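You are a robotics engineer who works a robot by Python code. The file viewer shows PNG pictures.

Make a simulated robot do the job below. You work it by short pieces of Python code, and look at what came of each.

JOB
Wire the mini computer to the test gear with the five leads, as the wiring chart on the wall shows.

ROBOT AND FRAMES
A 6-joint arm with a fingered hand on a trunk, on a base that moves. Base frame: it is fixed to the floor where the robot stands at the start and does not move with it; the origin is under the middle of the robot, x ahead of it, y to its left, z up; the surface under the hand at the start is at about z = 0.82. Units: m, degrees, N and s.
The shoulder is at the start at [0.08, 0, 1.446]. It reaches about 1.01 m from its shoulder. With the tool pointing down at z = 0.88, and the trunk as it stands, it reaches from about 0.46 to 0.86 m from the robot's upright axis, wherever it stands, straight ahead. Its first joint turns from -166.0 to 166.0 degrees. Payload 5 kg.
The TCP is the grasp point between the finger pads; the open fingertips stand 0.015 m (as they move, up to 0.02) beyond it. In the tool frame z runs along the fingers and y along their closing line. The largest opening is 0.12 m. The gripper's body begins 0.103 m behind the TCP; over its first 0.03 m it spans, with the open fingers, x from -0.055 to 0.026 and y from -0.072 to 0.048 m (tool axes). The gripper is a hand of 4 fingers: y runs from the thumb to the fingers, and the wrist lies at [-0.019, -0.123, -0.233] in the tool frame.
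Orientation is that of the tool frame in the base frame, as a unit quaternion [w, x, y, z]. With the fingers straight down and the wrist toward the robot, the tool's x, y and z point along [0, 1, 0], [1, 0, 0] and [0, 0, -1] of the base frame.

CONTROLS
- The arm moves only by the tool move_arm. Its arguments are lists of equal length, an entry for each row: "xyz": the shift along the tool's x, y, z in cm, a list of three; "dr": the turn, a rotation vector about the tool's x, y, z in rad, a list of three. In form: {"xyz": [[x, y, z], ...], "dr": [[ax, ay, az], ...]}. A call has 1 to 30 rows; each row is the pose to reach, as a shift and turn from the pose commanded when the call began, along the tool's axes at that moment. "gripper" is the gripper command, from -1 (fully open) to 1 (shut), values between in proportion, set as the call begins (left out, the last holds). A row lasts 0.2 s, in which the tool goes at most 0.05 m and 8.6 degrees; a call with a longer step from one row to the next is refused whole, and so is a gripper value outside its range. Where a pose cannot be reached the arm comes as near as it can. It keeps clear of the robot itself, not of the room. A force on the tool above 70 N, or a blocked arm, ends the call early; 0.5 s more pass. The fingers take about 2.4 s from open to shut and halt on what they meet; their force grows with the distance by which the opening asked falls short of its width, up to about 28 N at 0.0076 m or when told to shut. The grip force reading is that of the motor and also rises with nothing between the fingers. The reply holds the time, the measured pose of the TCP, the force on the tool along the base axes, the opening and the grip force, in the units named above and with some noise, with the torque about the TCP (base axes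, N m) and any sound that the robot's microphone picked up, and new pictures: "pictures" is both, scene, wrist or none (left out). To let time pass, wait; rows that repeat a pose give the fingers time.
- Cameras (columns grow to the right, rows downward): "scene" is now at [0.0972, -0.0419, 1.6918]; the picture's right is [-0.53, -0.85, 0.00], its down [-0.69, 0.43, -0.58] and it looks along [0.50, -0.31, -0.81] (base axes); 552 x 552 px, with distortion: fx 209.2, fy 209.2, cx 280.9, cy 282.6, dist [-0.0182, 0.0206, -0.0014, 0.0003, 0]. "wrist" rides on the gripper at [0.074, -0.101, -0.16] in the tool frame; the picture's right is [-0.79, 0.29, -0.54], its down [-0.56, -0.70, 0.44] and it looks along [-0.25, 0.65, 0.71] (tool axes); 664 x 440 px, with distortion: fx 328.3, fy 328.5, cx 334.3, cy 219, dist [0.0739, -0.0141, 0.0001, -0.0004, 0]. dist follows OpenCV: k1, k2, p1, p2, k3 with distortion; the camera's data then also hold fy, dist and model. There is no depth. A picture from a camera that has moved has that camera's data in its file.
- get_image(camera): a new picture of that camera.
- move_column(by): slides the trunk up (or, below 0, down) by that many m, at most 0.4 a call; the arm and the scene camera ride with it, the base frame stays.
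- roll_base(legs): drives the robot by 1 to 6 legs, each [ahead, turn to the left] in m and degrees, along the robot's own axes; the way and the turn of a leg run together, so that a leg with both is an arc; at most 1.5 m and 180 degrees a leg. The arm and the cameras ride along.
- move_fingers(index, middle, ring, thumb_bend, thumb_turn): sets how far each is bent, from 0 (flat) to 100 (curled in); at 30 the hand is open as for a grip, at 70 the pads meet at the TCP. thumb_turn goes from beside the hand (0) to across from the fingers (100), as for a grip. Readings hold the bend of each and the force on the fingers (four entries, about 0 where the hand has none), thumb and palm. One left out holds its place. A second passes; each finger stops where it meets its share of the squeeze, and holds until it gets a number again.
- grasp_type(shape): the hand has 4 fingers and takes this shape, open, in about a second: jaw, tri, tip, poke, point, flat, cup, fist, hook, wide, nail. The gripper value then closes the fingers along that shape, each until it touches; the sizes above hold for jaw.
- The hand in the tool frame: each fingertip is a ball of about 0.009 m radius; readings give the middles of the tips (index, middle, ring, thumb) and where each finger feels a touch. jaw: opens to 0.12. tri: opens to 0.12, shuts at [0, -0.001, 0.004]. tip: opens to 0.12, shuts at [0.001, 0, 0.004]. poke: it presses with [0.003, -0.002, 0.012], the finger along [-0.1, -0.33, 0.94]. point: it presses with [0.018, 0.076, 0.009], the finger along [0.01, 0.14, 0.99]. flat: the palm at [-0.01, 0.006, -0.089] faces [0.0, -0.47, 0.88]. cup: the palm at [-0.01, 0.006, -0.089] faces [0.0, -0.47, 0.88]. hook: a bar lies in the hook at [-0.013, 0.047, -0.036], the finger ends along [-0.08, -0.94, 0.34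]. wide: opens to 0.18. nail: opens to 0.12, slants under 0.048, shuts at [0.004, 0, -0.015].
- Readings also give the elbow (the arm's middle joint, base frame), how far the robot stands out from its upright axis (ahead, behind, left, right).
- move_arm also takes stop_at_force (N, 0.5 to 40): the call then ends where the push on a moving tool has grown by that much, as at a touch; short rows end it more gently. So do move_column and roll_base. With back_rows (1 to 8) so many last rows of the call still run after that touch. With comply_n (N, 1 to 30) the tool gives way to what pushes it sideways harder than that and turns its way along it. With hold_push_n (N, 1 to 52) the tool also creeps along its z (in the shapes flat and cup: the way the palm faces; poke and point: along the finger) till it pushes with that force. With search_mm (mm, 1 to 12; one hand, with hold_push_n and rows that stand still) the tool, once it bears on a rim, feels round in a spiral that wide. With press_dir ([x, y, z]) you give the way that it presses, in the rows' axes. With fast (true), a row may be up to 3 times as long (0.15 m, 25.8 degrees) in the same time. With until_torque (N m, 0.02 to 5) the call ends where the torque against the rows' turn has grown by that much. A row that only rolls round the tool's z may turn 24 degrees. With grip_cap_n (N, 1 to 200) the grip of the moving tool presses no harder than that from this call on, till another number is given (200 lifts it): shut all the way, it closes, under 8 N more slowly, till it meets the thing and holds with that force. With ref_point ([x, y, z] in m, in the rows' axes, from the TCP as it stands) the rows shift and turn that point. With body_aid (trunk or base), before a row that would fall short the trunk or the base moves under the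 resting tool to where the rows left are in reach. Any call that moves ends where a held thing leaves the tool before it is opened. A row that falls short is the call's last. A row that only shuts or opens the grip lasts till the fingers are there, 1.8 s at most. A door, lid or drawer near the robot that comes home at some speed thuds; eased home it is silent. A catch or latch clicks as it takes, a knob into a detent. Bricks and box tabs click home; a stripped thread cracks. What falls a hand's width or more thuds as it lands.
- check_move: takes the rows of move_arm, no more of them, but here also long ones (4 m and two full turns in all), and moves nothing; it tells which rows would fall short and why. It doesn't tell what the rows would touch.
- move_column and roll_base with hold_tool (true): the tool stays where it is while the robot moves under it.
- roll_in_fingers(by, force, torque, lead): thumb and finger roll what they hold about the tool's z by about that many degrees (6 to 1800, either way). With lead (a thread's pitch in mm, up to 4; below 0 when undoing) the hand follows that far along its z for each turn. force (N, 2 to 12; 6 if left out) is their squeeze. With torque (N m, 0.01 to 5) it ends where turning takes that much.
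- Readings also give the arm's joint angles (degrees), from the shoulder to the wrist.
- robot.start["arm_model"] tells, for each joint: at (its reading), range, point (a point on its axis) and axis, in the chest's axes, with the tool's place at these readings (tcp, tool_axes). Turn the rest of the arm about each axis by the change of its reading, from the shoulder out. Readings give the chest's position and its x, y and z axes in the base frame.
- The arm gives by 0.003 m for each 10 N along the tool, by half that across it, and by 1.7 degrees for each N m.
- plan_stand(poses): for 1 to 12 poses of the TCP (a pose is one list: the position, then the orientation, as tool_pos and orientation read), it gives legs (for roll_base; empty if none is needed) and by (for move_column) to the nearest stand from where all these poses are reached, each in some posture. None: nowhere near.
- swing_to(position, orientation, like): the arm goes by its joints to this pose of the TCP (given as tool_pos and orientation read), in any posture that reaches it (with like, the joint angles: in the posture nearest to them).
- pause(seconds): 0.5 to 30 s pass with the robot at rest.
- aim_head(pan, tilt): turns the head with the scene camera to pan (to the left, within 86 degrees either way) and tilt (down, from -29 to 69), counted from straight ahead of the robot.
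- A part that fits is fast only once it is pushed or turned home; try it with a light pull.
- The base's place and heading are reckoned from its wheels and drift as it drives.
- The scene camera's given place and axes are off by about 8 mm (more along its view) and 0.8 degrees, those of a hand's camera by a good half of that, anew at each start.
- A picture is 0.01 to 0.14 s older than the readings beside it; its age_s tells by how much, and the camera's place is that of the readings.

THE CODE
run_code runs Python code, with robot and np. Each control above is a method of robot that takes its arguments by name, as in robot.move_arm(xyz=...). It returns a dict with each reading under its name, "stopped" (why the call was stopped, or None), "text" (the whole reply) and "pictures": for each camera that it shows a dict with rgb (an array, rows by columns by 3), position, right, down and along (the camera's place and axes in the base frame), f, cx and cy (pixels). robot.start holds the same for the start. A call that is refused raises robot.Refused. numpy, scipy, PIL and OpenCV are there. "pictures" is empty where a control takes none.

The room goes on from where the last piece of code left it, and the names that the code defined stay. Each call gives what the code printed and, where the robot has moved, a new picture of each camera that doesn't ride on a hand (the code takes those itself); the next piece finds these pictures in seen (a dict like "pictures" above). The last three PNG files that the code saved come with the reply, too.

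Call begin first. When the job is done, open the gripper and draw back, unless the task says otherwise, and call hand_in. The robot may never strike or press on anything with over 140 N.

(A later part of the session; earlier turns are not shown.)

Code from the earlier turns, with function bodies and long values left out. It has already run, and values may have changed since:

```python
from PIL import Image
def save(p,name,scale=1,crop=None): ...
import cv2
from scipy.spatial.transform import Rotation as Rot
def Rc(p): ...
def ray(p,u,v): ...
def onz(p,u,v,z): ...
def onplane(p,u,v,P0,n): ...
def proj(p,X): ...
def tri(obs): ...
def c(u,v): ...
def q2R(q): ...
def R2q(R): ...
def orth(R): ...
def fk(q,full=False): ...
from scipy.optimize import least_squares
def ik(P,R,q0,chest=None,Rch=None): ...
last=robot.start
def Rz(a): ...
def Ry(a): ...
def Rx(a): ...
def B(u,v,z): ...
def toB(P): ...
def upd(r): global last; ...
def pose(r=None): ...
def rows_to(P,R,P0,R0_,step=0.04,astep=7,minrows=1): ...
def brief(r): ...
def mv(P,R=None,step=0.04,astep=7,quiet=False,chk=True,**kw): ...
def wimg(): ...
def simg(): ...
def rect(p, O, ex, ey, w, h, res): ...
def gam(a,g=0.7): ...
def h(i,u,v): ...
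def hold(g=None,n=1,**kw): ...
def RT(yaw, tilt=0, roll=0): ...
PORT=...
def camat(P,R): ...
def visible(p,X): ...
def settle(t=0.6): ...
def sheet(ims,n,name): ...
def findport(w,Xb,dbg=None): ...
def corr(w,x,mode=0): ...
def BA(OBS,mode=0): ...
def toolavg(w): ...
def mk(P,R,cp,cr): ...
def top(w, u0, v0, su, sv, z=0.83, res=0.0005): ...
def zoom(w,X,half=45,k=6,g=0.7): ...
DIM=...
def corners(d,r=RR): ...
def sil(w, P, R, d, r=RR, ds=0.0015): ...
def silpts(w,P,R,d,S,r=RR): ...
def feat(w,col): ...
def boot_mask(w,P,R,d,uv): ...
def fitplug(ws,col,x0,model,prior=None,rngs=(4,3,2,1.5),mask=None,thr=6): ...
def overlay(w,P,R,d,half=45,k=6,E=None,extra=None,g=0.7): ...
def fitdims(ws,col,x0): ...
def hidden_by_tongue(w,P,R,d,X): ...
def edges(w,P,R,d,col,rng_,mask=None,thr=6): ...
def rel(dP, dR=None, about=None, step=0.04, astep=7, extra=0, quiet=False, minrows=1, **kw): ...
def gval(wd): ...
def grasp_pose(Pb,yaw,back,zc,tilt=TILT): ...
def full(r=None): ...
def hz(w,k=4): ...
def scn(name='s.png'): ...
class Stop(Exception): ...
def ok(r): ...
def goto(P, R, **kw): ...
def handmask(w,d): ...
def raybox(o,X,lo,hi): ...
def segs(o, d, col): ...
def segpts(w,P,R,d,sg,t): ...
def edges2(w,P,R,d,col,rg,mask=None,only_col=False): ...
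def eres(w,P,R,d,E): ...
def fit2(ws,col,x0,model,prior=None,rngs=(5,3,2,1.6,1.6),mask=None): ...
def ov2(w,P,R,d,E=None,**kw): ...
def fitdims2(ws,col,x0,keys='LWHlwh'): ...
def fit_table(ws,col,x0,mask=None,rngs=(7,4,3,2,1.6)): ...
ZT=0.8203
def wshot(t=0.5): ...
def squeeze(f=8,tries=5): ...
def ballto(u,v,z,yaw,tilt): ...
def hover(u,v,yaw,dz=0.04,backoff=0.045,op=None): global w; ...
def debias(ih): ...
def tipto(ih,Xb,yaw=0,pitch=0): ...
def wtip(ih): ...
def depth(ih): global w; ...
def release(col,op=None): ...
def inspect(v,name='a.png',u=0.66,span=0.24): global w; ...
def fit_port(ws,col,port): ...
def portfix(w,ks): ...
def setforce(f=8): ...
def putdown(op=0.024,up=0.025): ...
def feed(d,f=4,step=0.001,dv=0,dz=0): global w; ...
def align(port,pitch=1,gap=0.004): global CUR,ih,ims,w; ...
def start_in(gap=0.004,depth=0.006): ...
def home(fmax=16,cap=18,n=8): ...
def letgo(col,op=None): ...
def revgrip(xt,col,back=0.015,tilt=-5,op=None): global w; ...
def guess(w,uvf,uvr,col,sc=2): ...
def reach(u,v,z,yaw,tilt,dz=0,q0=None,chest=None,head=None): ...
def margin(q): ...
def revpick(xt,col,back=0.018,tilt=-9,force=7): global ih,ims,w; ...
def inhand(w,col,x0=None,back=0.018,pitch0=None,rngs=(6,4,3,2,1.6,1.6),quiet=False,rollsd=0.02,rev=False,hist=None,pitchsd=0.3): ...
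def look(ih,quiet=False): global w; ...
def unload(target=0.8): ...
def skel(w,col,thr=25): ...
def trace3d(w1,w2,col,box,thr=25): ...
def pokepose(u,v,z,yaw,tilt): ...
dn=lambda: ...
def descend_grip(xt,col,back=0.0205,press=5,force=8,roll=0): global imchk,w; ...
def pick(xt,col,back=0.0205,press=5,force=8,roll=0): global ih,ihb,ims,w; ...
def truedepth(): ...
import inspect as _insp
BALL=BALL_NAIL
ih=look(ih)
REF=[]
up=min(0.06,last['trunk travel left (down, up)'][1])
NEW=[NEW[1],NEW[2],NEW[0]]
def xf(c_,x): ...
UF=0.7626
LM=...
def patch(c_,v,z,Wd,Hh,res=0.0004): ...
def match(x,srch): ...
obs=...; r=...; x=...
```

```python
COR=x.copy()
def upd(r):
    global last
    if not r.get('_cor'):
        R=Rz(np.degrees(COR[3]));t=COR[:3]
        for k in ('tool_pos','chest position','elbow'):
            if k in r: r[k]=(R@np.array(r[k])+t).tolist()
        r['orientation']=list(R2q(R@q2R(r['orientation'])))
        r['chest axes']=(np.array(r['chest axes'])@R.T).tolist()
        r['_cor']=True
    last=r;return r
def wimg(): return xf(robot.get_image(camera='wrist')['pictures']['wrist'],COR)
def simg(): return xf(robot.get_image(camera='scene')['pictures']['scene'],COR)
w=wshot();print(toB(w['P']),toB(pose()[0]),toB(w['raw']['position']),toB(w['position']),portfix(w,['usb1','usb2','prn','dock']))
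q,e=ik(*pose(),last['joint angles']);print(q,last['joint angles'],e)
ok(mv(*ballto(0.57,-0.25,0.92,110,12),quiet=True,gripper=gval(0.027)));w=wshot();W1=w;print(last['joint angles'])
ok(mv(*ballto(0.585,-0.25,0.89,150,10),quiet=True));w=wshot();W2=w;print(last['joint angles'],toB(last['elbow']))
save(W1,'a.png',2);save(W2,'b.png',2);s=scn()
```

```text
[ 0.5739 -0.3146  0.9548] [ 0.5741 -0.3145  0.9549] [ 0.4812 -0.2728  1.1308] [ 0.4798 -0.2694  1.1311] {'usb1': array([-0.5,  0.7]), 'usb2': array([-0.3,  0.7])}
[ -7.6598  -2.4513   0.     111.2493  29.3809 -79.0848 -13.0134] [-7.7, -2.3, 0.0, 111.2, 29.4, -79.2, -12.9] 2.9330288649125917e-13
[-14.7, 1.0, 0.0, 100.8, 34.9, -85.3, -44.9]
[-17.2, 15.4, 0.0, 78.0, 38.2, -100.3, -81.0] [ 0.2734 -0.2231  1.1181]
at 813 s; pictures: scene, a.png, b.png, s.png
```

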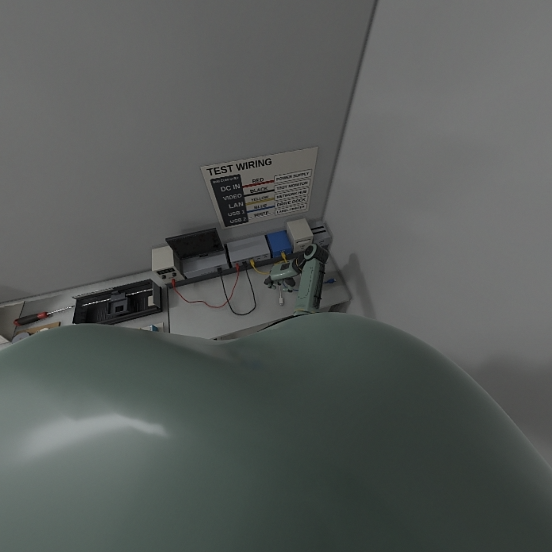

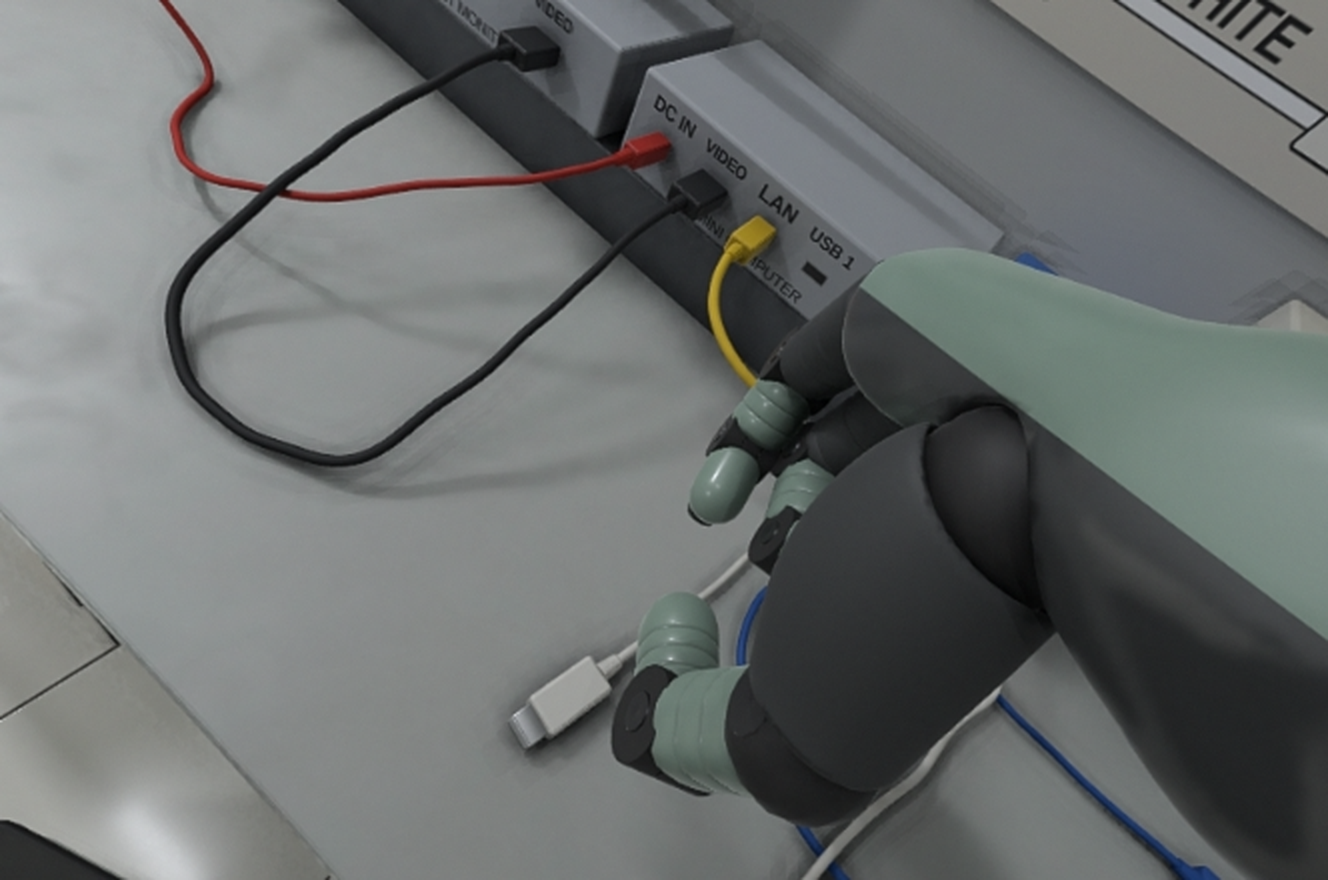

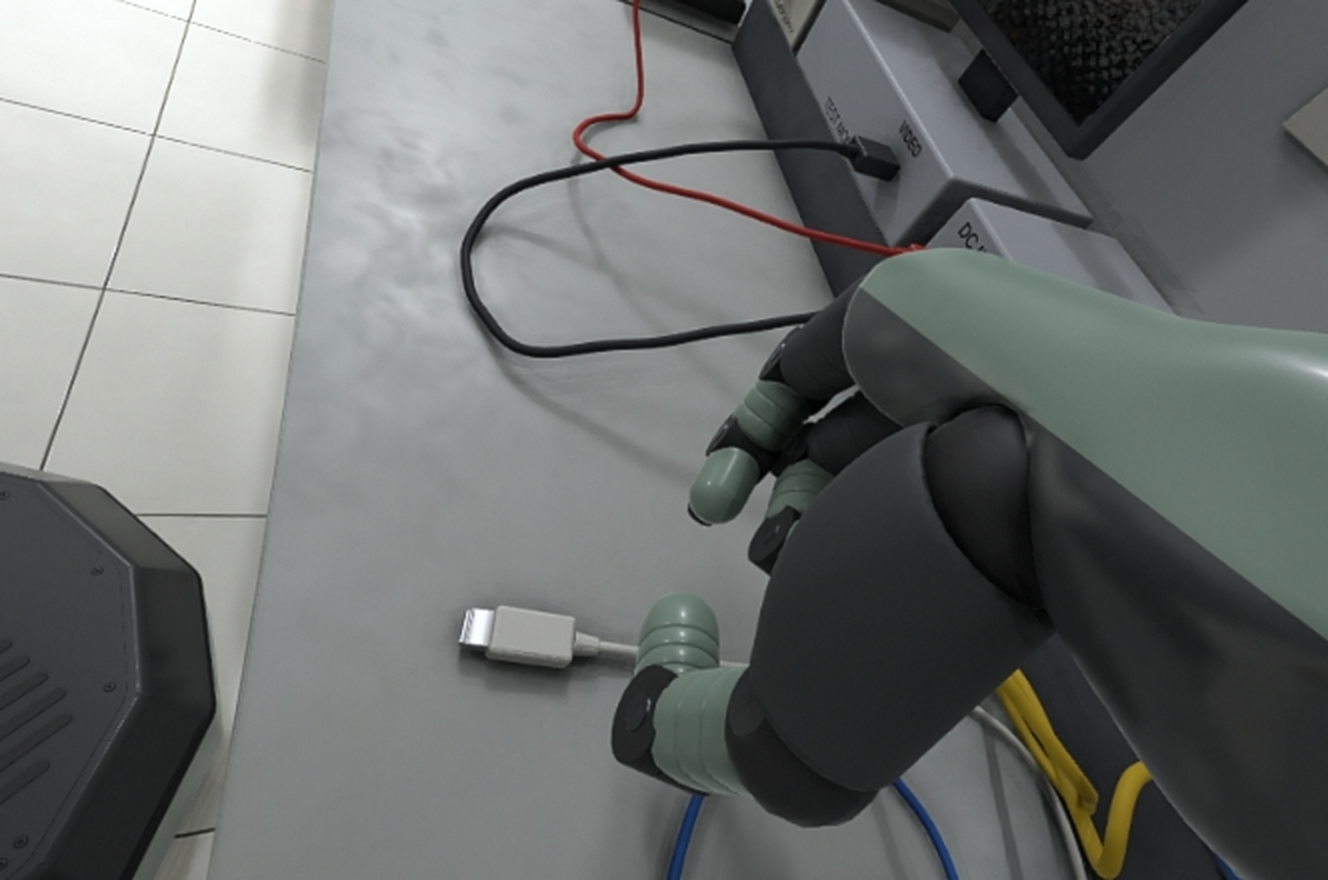

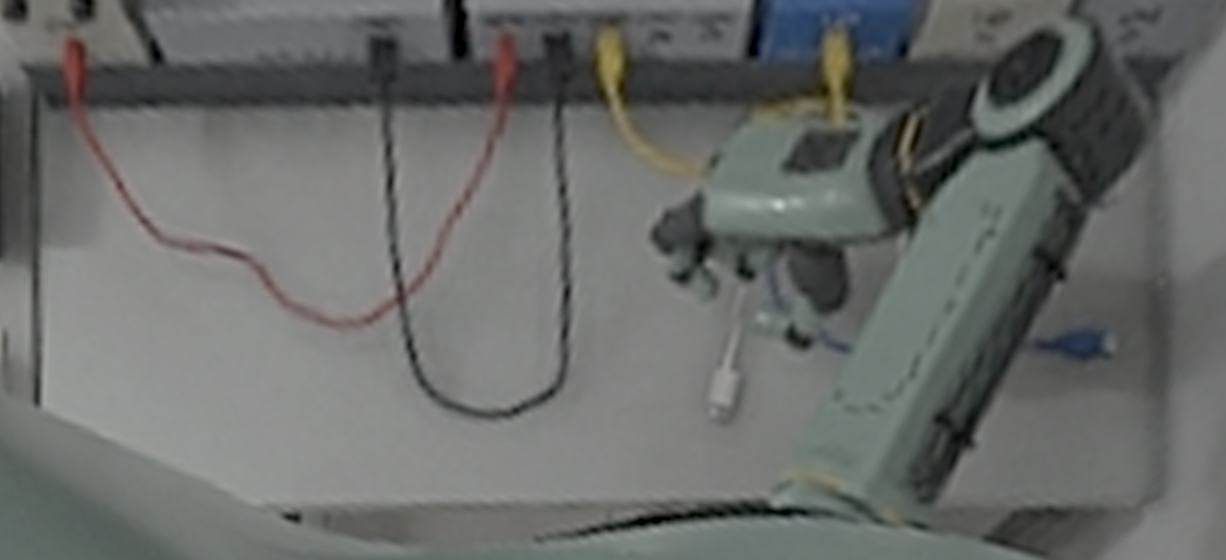

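```python
x0=guess(W2,(492,632),(572,642),'w');print(x0)
xt,im=fit_table([W2],'w',x0,mask=handmask(W2,None))
ws=[W2,W1,xf(NEW[1],COR)]
xd,dd,oi=fitdims2(ws,'w',[xt[0],xt[1],ZT+0.004,xt[2]])
sheet([cv2.resize(i,(600,600)) for i in [im]+oi],2,'a.png')
```

```text
[  0.5379  -0.248  168.7258]
table fit w [ 0.5374 -0.2469] 167.8 pitch 0.2 (134, 1.96)
w [ 0.5378 -0.2466  0.8245  2.9242] {'L': np.float64(27.61), 'W': np.float64(15.79), 'H': np.float64(8.08), 'l': np.float64(10.65), 'w': np.float64(11.38), 'h': np.float64(6.1)} [0.21 0.12 0.49 0.38 0.34 1.31] (413, 1.43)
at 813 s; pictures: a.png
```

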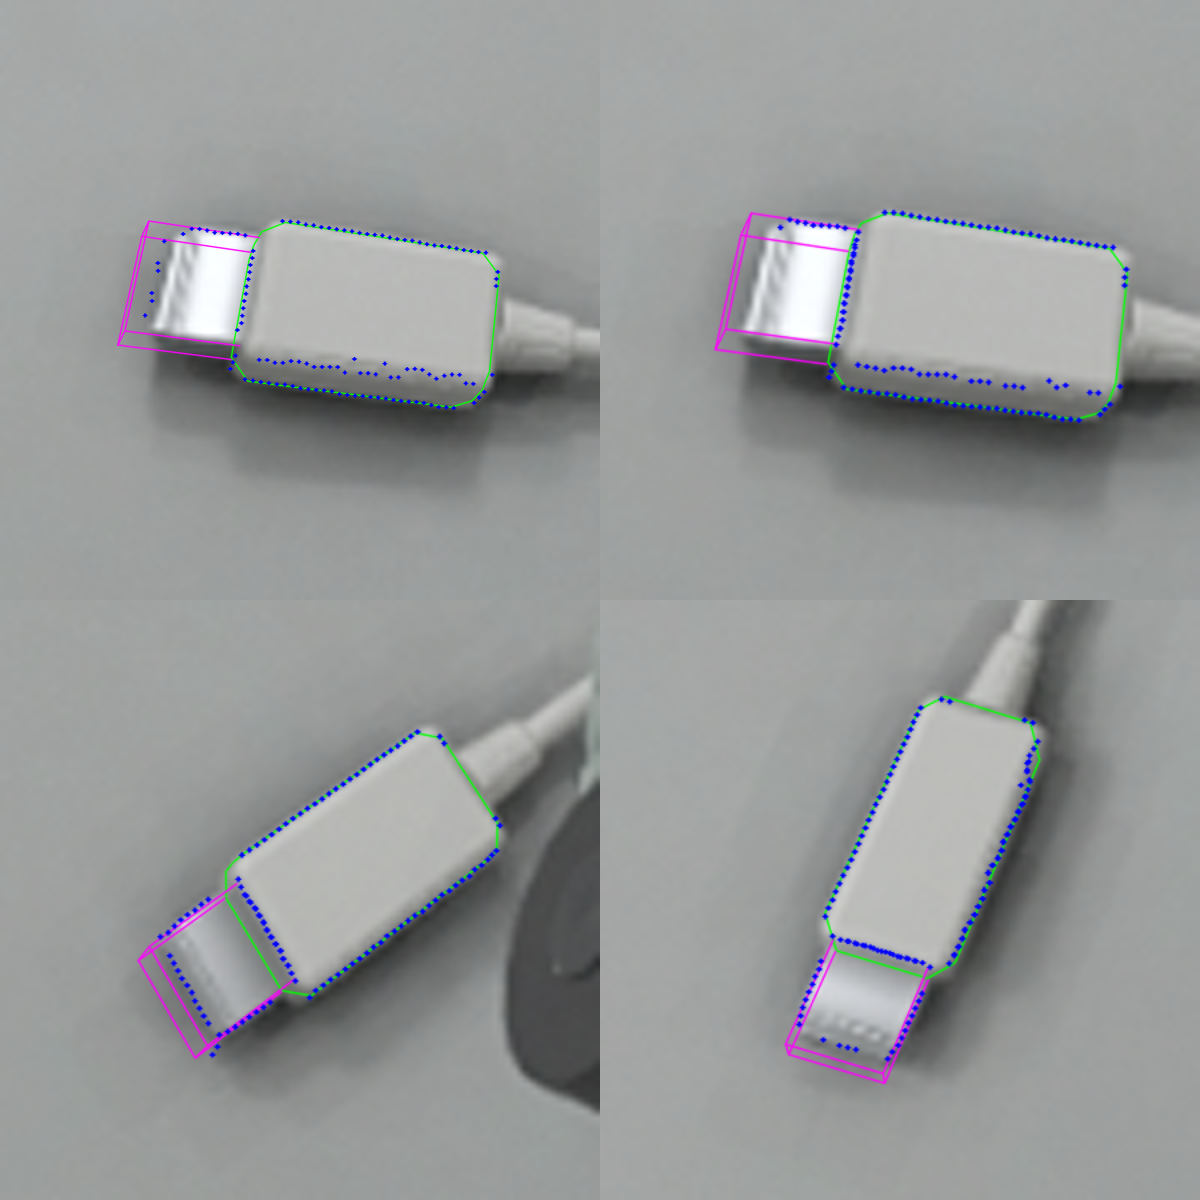

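```python
for c_ in 'wb': DIM[c_].update(L=0.0275,W=0.0158,H=0.0083,l=0.0098,w=0.012,h=0.0046)
r=upd(robot.move_column(by=0.04,hold_tool=True));brief(r)
TILT=11
for z in (0.83,0.87,0.90):
    q,e=ik(*ballto(0.558,-0.251,z,168,TILT),last['joint angles']);print(z,q.round(0),round(e,1))
hover(xt[0],xt[1],xt[2],dz=0.04,backoff=0.04,op=DIM['w']['W']+0.012);print(last['joint angles'])
xt,im=fit_table(w,'w',xt,mask=handmask(w,None))
save(w,'a.png',2);Image.fromarray(im).save('b.png')
```

```text
t 814.2 B [ 0.5856 -0.2503  0.8743] F [-0.1 -0.4  0. ] w 0.028 ff 0.2 q [-17.2, 16.2, 0.0, 70.3, 37.6, -94.8, -85.3] 
0.83 [ -19.   22.    0.   50.   33.  -93. -106.] 0.0
0.87 [ -19.   20.    0.   61.   33. -100. -101.] 0.0
0.9 [ -19.   18.    0.   68.   34. -105.  -98.] 0.0
[-19.0, 23.0, 0.0, 54.8, 33.2, -97.3, -102.6]
table fit w [ 0.5385 -0.2463] 167.6 pitch -0.0 (149, 1.04)
at 816 s; pictures: scene, a.png, b.png
```

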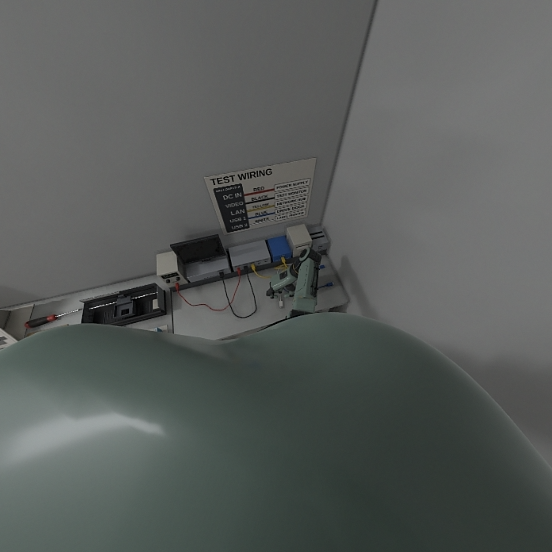

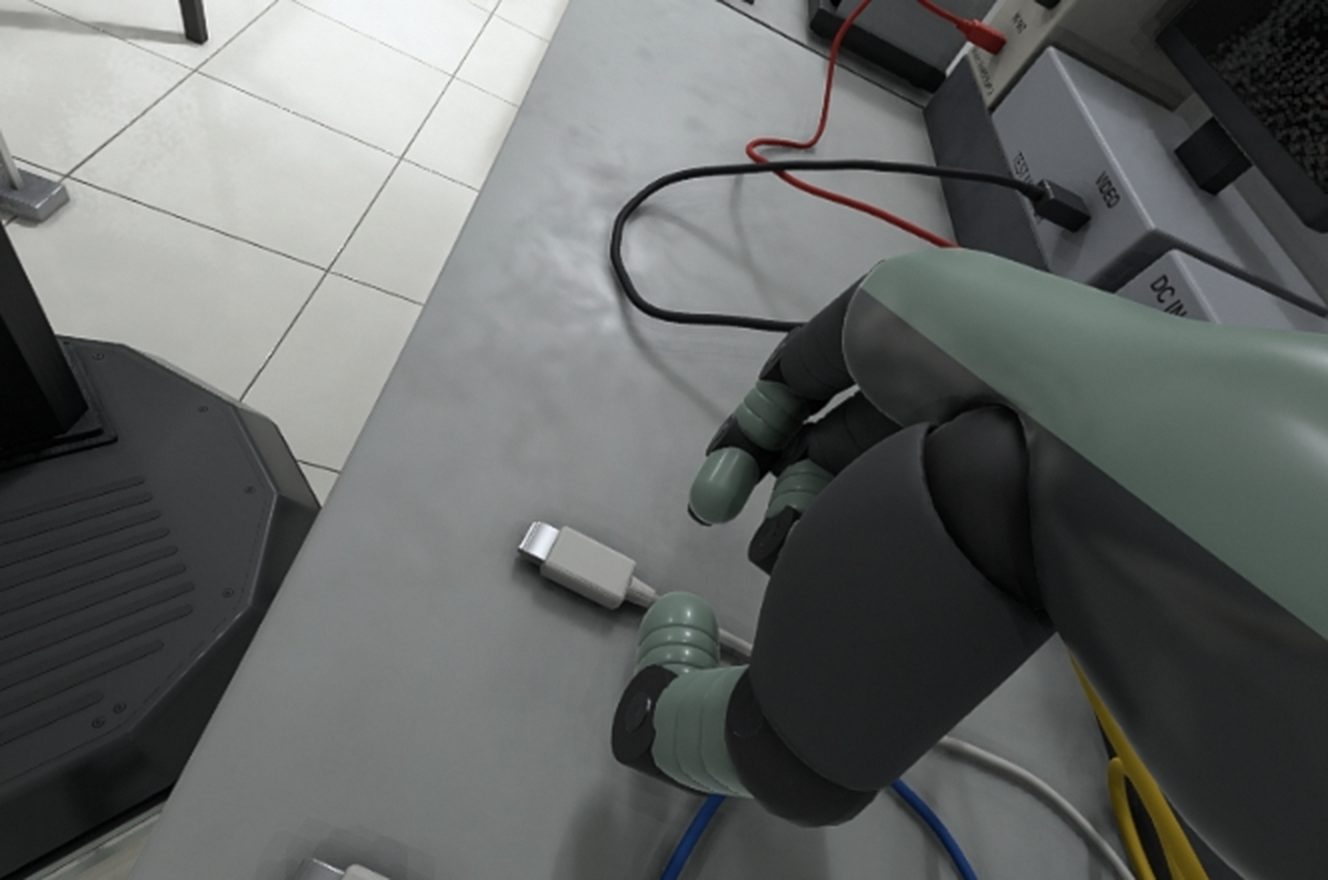

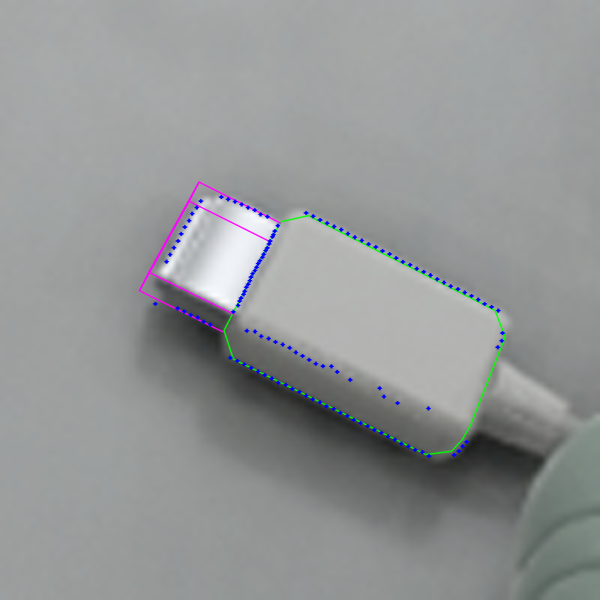

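```python
ims=[]
try:
    pick(xt,'w',back=0.020,press=5.5,force=7)
finally:
    sheet([cv2.resize(i,(600,600)) for i in ims+[hz(w)]],2,'a.png')
```

```text
table fit w [ 0.5389 -0.2467] 167.1 pitch -0.8 (129, 1.09)
{'mean force': [-0.87, 0.45, 5.4], 'wrist_torque': [-0.01, -0.03, -0.01], 'gripper_width': 0.0275, 'finger_force': 0.0, 'bend': [71.0, 93.0, 95.0, 48.0, 100.0], 'finger forces': [2.8, 0.0, 0.0, 0.1, 2.8, 0.0], 'touch': [[-0.0011, 0.0181, -0.0078], None, None, [-0.0014, -0.0162, -0.0068]]} tips [0.0038, 0.0227, -0.0149] [0.0038, -0.0231, -0.0166]
ball at [ 0.5591 -0.2512  0.8293]
{'mean force': [0.32, 0.2, 3.51], 'wrist_torque': [0.04, 0.04, -0.03], 'gripper_width': 0.0117, 'finger_force': 7.6, 'bend': [74.0, 100.0, 100.0, 48.0, 100.0], 'finger forces': [7.3, 0.1, 0.0, 0.0, 7.7, 0.1], 'touch': [[0.0028, 0.0068, -0.0116], None, None, [0.0027, -0.0108, -0.0142]]} tips [0.0052, 0.0131, -0.0151] [0.0034, -0.0183, -0.0168]
in hand [  4.1  -2.5 -10.3] ypr [  1.1 -11.1   0.3] e 3.3 sc -0.014 sd [0.4 0.6 1.1] (123, 1.05) | world mid [ 0.5574 -0.2544  0.8239] tip [ 0.5282 -0.2486  0.8238] ypr [168.8  -0.2   0.4]
   on bench: debiased tip z 0.8238 should be 0.8245
cap 15.9 force 7.3
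in hand [ 4.5 -2.6 -9.3] ypr [  1.3 -11.3   0.7] e 3.5 sc -0.021 sd [0.3 0.6 1.1] (129, 0.7) | world mid [ 0.5567 -0.2545  0.8334] tip [ 0.5274 -0.2488  0.8332] ypr [168.9  -0.3   0.7]
{'mean force': [0.15, 0.15, -0.11], 'wrist_torque': [0.01, 0.03, 0.03], 'gripper_width': 0.009, 'finger_force': 6.8, 'bend': [74.0, 100.0, 100.0, 48.0, 100.0], 'finger forces': [6.6, 0.0, 0.0, 0.0, 6.5, 0.0], 'touch': [[0.0042, 0.0057, -0.0125], None, None, [0.0026, -0.0105, -0.014]]} tips [0.0048, 0.0129, -0.0137] [0.0029, -0.0183, -0.0174]
at 828 s; pictures: scene, a.png
```

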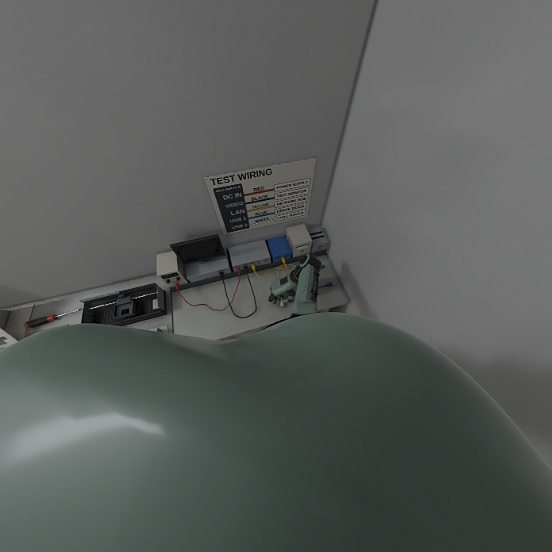

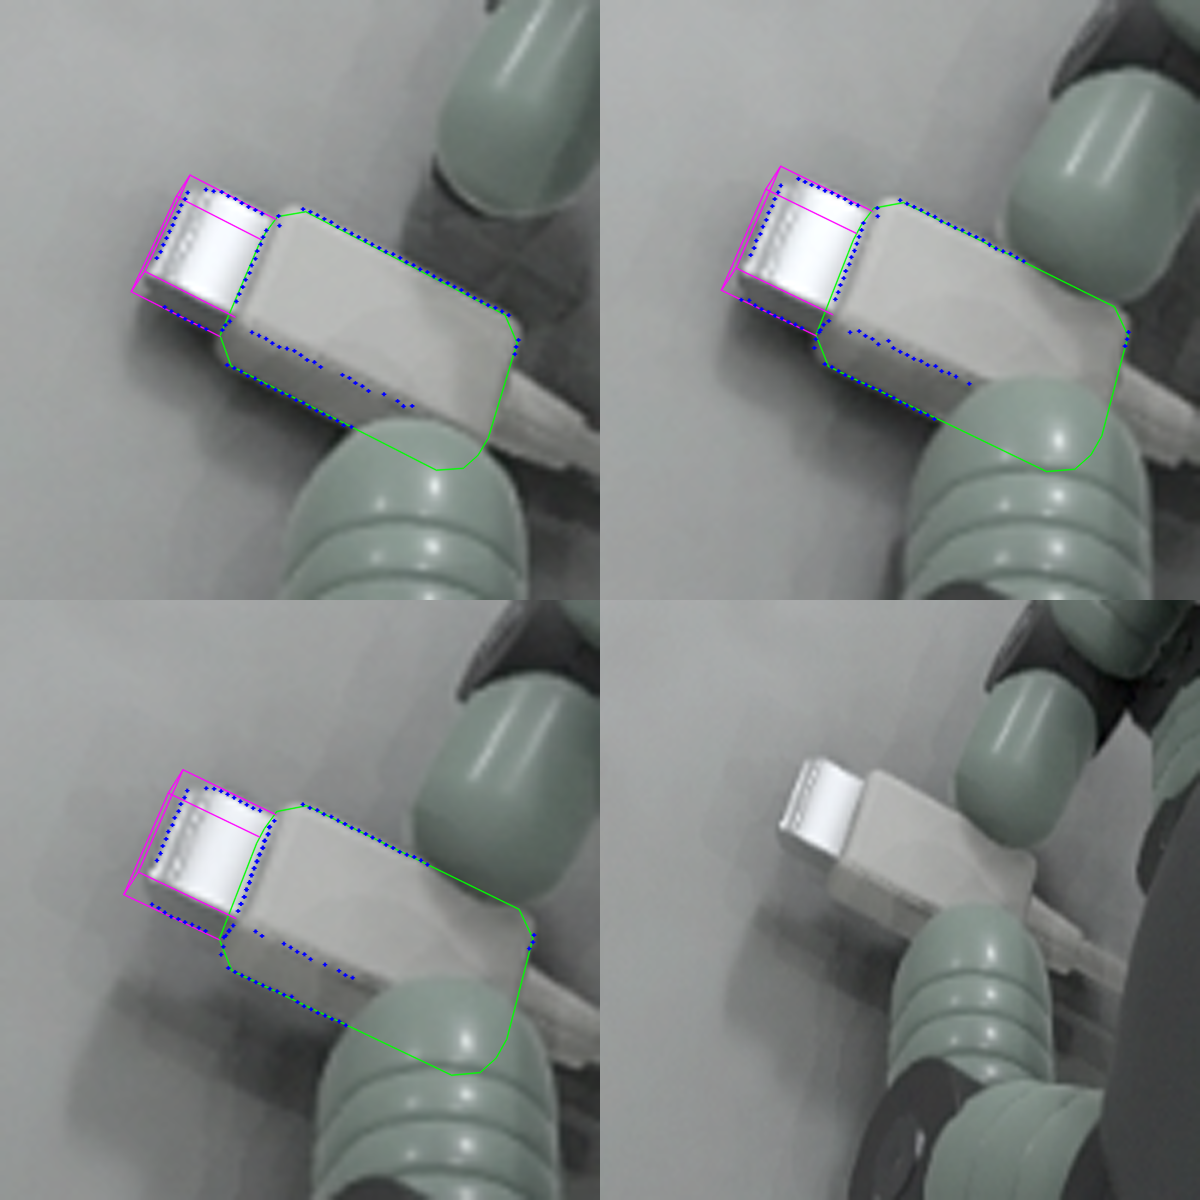

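```python
ims=[]
for i in range(3):
    settle(1.5);ih=look(ih);full();ims.append(hz(w))
    if i==1: ok(rel([0,0,0.012],step=0.004,quiet=True))
sheet(ims,3,'a.png')
```

```text
in hand [ 4.5 -2.6 -9.3] ypr [  1.3 -11.2   0.8] e 3.5 sc -0.02 sd [0.3 0.6 1.1] (130, 0.84) | world mid [ 0.5567 -0.2545  0.8334] tip [ 0.5275 -0.2488  0.8332] ypr [168.9  -0.3   0.8]
{'mean force': [0.23, 0.07, -0.11], 'wrist_torque': [-0.01, -0.03, 0.0], 'gripper_width': 0.009, 'finger_force': 7.6, 'bend': [74.0, 100.0, 100.0, 48.0, 100.0], 'finger forces': [6.5, 0.0, 0.1, 0.0, 6.4, 0.0], 'touch': [[0.0034, 0.0069, -0.0119], None, None, [0.0035, -0.0102, -0.0138]]} tips [0.0048, 0.0129, -0.0137] [0.0029, -0.0183, -0.0174]
in hand [ 4.5 -2.6 -9.3] ypr [  1.3 -11.3   0.7] e 3.5 sc -0.02 sd [0.3 0.6 1.1] (128, 0.7) | world mid [ 0.5567 -0.2545  0.8334] tip [ 0.5275 -0.2488  0.8332] ypr [168.9  -0.4   0.7]
{'mean force': [0.38, -0.08, 0.1], 'wrist_torque': [0.0, 0.02, -0.01], 'gripper_width': 0.009, 'finger_force': 7.3, 'bend': [74.0, 100.0, 100.0, 48.0, 100.0], 'finger forces': [6.4, 0.0, 0.0, 0.0, 6.4, 0.1], 'touch': [[0.0038, 0.0056, -0.0124], None, None, [0.0036, -0.0104, -0.0145]]} tips [0.0048, 0.0129, -0.0137] [0.0029, -0.0183, -0.0174]
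in hand [ 4.2 -2.6 -9.7] ypr [  1.1 -11.6   0.4] e 3.5 sc 0.001 sd [0.4 0.7 1.1] (107, 0.94) | world mid [ 0.557  -0.2547  0.8461] tip [ 0.5278 -0.2489  0.8457] ypr [168.8  -0.8   0.5]
{'mean force': [0.28, -0.32, -0.36], 'wrist_torque': [0.0, -0.01, -0.01], 'gripper_width': 0.009, 'finger_force': 7.0, 'bend': [74.0, 100.0, 100.0, 48.0, 100.0], 'finger forces': [6.5, 0.0, 0.0, 0.0, 6.4, 0.0], 'touch': [[0.0032, 0.0061, -0.0121], None, None, [0.0041, -0.0103, -0.0139]]} tips [0.0048, 0.0129, -0.0137] [0.0029, -0.0183, -0.0174]
at 835 s; pictures: scene, a.png
```

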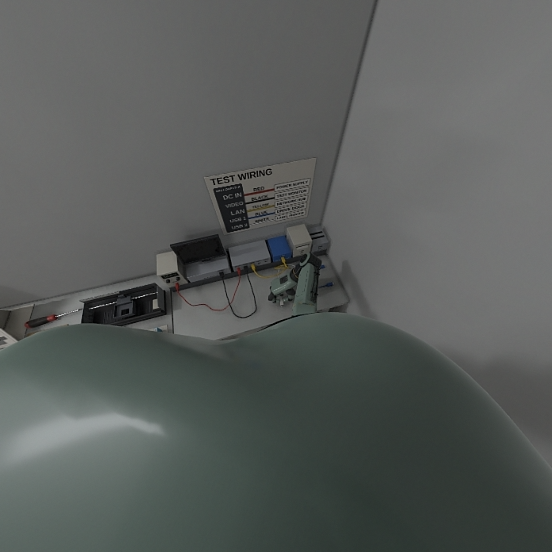

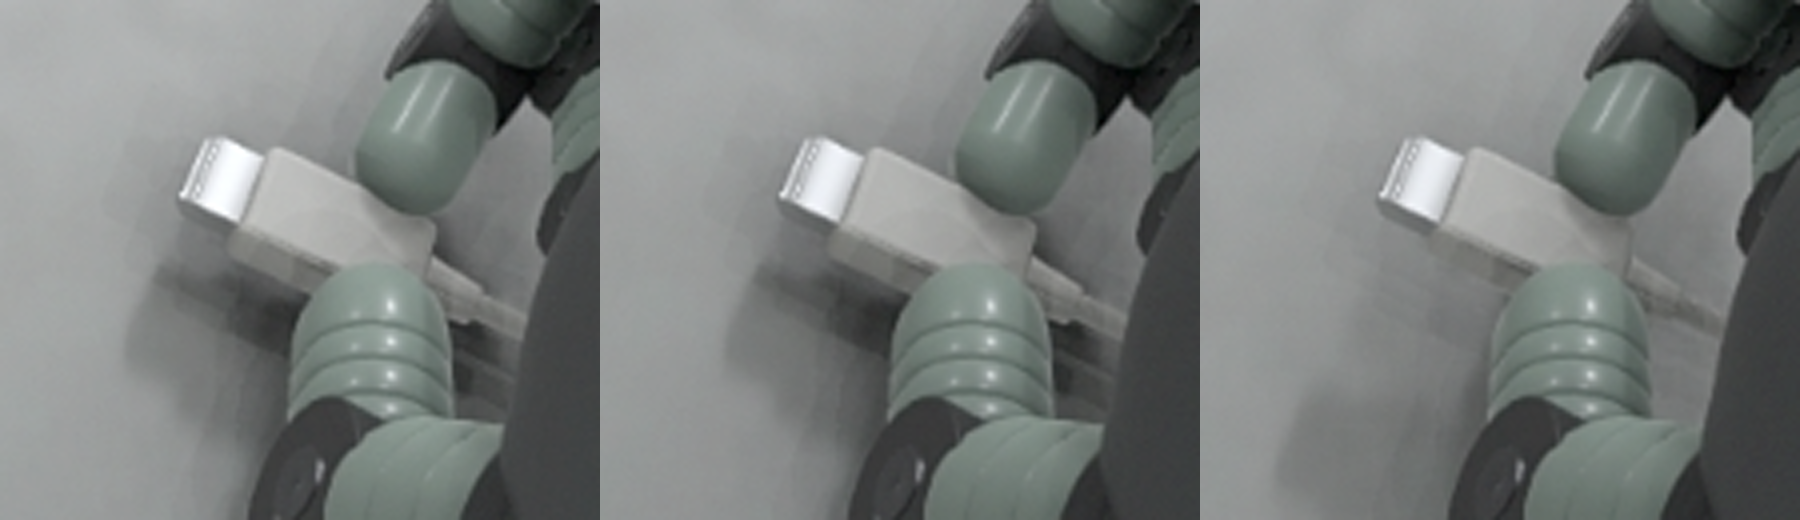

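```python
ims=[];ihw=ih
for a in ((0.525,-0.22,0.87,150),(0.50,-0.16,0.885,125),(0.505,-0.11,0.895,100)):
    ok(mv(*ballto(*a,TILT),step=0.012,astep=3.5,quiet=True));w=wshot();full();ims.append(hz(w))
ih=inhand(w,'w',ih['x'],back=ih['back'],hist=ih['hist']);ims.append(cv2.resize(ih['im'],(600,520)))
sheet(ims,2,'a.png');s=scn()
```

```text
{'mean force': [-0.1, 0.09, -0.31], 'wrist_torque': [0.0, 0.01, -0.04], 'gripper_width': 0.009, 'finger_force': 7.1, 'bend': [74.0, 100.0, 100.0, 48.0, 100.0], 'finger forces': [6.4, 0.1, 0.1, 0.0, 6.4, 0.0], 'touch': [[0.0042, 0.0062, -0.0125], None, None, [0.003, -0.0093, -0.0147]]} tips [0.0048, 0.0129, -0.0137] [0.0029, -0.0183, -0.0174]
{'mean force': [-0.18, 0.24, -0.15], 'wrist_torque': [0.04, -0.03, 0.02], 'gripper_width': 0.0098, 'finger_force': 7.5, 'bend': [74.0, 100.0, 100.0, 48.0, 100.0], 'finger forces': [7.4, 0.0, 0.0, 0.0, 7.6, 0.1], 'touch': [[0.0022, 0.0058, -0.0115], None, None, [0.0027, -0.01, -0.0151]]} tips [0.0048, 0.0129, -0.0137] [0.0029, -0.0183, -0.0174]
{'mean force': [-0.13, 0.12, -0.33], 'wrist_torque': [0.03, 0.03, -0.01], 'gripper_width': 0.0098, 'finger_force': 7.1, 'bend': [74.0, 100.0, 100.0, 48.0, 100.0], 'finger forces': [7.4, 0.1, 0.1, 0.0, 7.4, 0.0], 'touch': [[0.0019, 0.006, -0.0111], None, None, [0.0036, -0.01, -0.0156]]} tips [0.0048, 0.0129, -0.0137] [0.0029, -0.0183, -0.0174]
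in hand [ 4.1 -2.4 -9.3] ypr [  1.1 -11.7  -0.9] e 3.5 sc 0.019 sd [0.3 0.7 1.2] (133, 1.27) | world mid [ 0.5001 -0.1202  0.8862] tip [ 0.4915 -0.0917  0.8859] ypr [106.7  -0.7  -0.8]
at 842 s; pictures: scene, a.png, s.png
```

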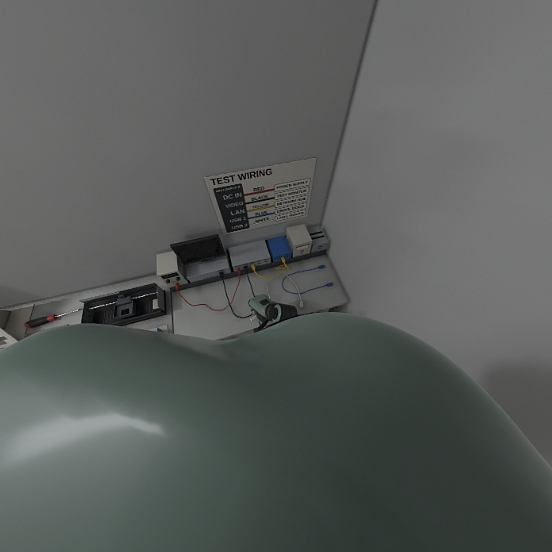

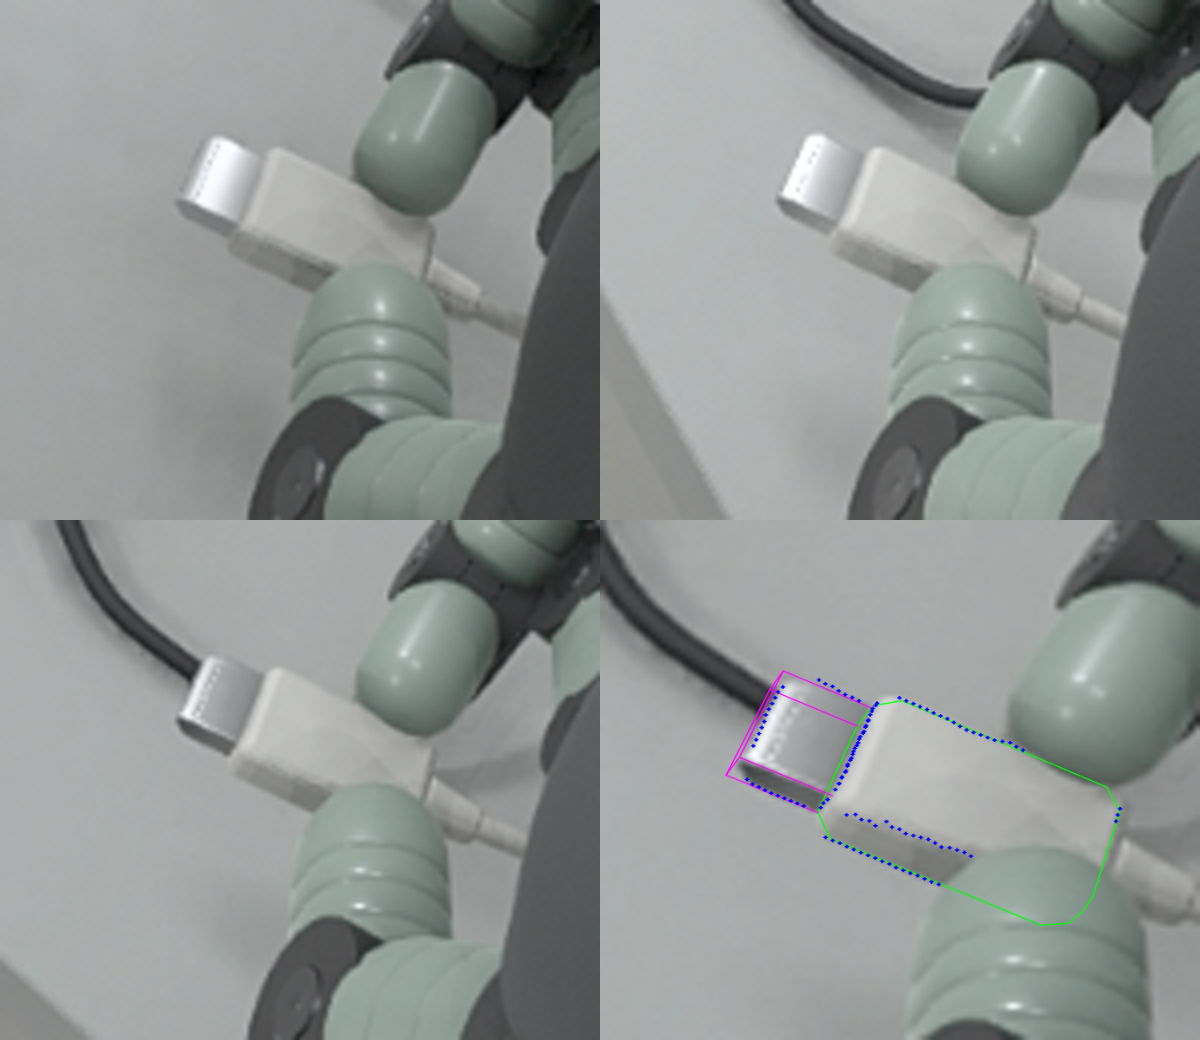

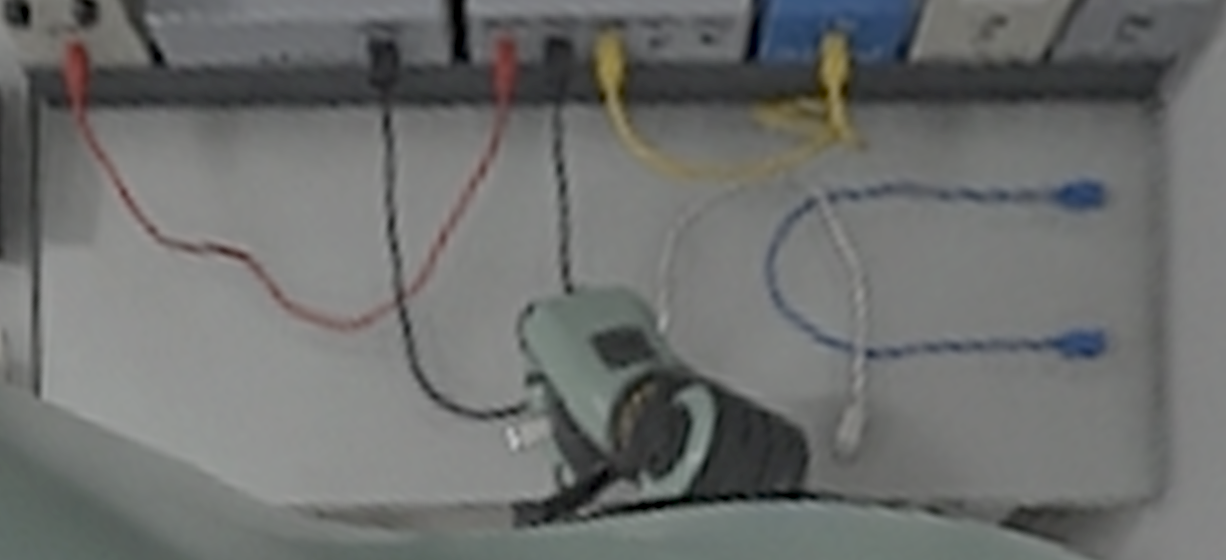

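```python
print(last['joint angles'],toB(last['elbow']),toB(last['chest position']))
P0,R0_=pose();print(toB(P0+R0_@BALL))
def chk(P,R):
    P0,R0_=pose();xyz,dr=rows_to(P,R,P0,R0_,0.04,7)
    r=robot.check_move(xyz=xyz,dr=dr);return r['text']
print(chk(*ballto(0.505,-0.11,0.895,100,TILT)))
print(chk(*ballto(0.56,-0.11,0.91,70,TILT)))
print(chk(*ballto(0.6,-0.17,0.92,20,TILT)))
```

```text
[-32.1, -16.6, 0.0, 106.9, 28.6, -63.6, -32.7] [ 0.0715 -0.1315  1.1388] [ 0.0934 -0.0955  1.5392]
[ 0.5033 -0.1223  0.892 ]
would fall short: row 1 (row 1: the arm would meet the robot's body; short by 0.013 m and 6.0 degrees; the last pose is in reach with the trunk moved by -0.15 m; with body_aid the robot looks for a place from which the rows are in reach)
fingertips at the last pose, as now bent (base frame): [[0.45, -0.276, 0.893], [0.43, -0.299, 0.945], [0.423, -0.321, 0.948], [0.419, -0.273, 0.896]]
would fall short: row 1, 2, 3, 4, 5, 6 (row 1: the arm would meet the robot's body; short by 0.01 m and 6.0 degrees; another posture of the arm reaches the last pose; with body_aid the robot looks for a place from which the rows are in reach)
fingertips at the last pose, as now bent (base frame): [[0.499, -0.301, 0.908], [0.471, -0.312, 0.96], [0.454, -0.327, 0.963], [0.474, -0.283, 0.911]]
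would fall short: row 1, 2, 3, 4, 5, 6, 7, 8, 9, 10, 11, 12, 13 (row 1: the arm would meet the robot's body; short by 0.009 m and 7.0 degrees; another posture of the arm reaches the last pose; with body_aid the robot looks for a place from which the rows are in reach)
fingertips at the last pose, as now bent (base frame): [[0.507, -0.377, 0.919], [0.481, -0.362, 0.97], [0.458, -0.359, 0.973], [0.504, -0.346, 0.921]]
at 842 s; pictures: scene
```

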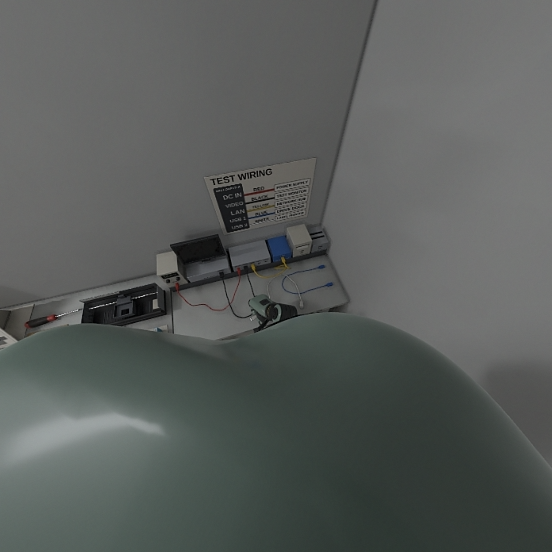

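```python
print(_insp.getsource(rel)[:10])
ch0=np.array(last['chest position'])
for dz in (0,-0.05,-0.1,-0.15):
    q=np.array(last['joint angles']);out=[]
    for a in ((0.505,-0.122,0.892,105),(0.55,-0.125,0.91,85),(0.59,-0.15,0.92,55),(0.63,-0.19,0.925,25),(0.68,-0.23,0.92,0),(0.745,-0.234,0.90,0)):
        q,e=ik(*ballto(*a,TILT),q,chest=ch0+[0,0,dz]);out.append((int(q[1]),int(q[3]),int(q[5]),round(e,1)))
    print(dz,out)
```

```text
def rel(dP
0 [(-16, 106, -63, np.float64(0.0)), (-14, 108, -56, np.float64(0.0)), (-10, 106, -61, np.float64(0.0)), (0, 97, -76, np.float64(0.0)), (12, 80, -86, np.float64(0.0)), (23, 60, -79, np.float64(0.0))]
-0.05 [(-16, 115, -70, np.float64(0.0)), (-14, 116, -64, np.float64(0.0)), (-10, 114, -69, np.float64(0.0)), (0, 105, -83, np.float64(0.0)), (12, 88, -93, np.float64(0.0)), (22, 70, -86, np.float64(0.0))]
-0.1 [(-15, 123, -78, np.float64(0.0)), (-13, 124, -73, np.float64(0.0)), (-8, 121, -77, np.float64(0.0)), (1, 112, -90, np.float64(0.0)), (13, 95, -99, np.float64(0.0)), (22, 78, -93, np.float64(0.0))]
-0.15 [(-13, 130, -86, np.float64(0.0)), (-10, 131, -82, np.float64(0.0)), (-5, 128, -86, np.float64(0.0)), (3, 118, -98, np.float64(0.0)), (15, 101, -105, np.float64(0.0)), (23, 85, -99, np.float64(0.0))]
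at 842 s; pictures: none, as the robot has not moved
```

```python
_mv0=mv
def mv(P,R=None,step=0.04,astep=7,quiet=False,chk=True,**kw):
    P0,R0_=pose()
    if R is None: R=R0_
    if chk:
        xyz,dr=rows_to(P,R,P0,R0_,0.03,6);q=np.array(last['joint angles'],float);lim=min(-12,q[1]-0.3)
        for a,b in zip(xyz,dr):
            q,e=ik(P0+R0_@np.array(a)/100,R0_@Rot.from_rotvec(b).as_matrix(),q)
            if e>2 or q[1]<lim: raise Exception(f'path fails at {toB(P0+R0_@np.array(a)/100)} q={q.round(0)} e={e}')
    r=_mv0(P,R,step,astep,quiet,False,**kw)
    P1,R1=pose()
    if not r['stopped'] and np.linalg.norm(P1-P)>0.005: print('SHORT by',toB(P-P1))
    return r
ims=[]
for a in ((0.545,-0.145,0.91,98),(0.585,-0.16,0.922,70),(0.615,-0.18,0.928,38),(0.65,-0.215,0.928,8)):
    ok(mv(*ballto(*a,TILT),step=0.012,astep=3.5,quiet=True));w=wshot();print(last['joint angles'],last['finger forces'],last['mean force']);ims.append(hz(w))
ih=inhand(w,'w',ih['x'],back=ih['back'],hist=ih['hist']);ims.append(cv2.resize(ih['im'],(600,520)))
print(portfix(w,['usb1','usb2','prn','dock']))
sheet(ims,3,'a.png');save(w,'b.png',2);s=scn()
```

```text
[-31.9, -12.5, 0.0, 106.5, 24.0, -63.6, -23.2] [7.3, 0.1, 0.0, 0.1, 7.5, 0.0] [0.26, 0.13, 0.17]
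[-41.4, -11.6, 0.0, 107.6, -1.0, -57.3, 19.0] [7.3, 0.0, 0.1, 0.0, 7.4, 0.1] [0.25, 0.05, -0.39]
[-50.9, -5.4, 0.0, 103.1, -26.2, -69.8, 63.5] [7.2, 0.0, 0.0, 0.0, 7.4, 0.0] [-0.14, 0.34, -0.39]
[-53.0, 6.0, 0.0, 90.3, -36.8, -85.6, 91.5] [7.2, 0.1, 0.0, 0.0, 7.4, 0.0] [0.19, 0.07, -0.32]
in hand [ 3.9 -2.7 -7.5] ypr [ 0.9 -1.2  1.6] e 3.5 sc -0.042 sd [0.5 0.8 1.4] (71, 2.58) | world mid [ 0.6514 -0.2122  0.9207] tip [ 0.6804 -0.2075  0.9256] ypr [9.2 9.5 1.5]
{'prn': array([1.6, 2.2]), 'dock': array([0.7, 2.1])}
at 852 s; pictures: scene, a.png, b.png, s.png
```

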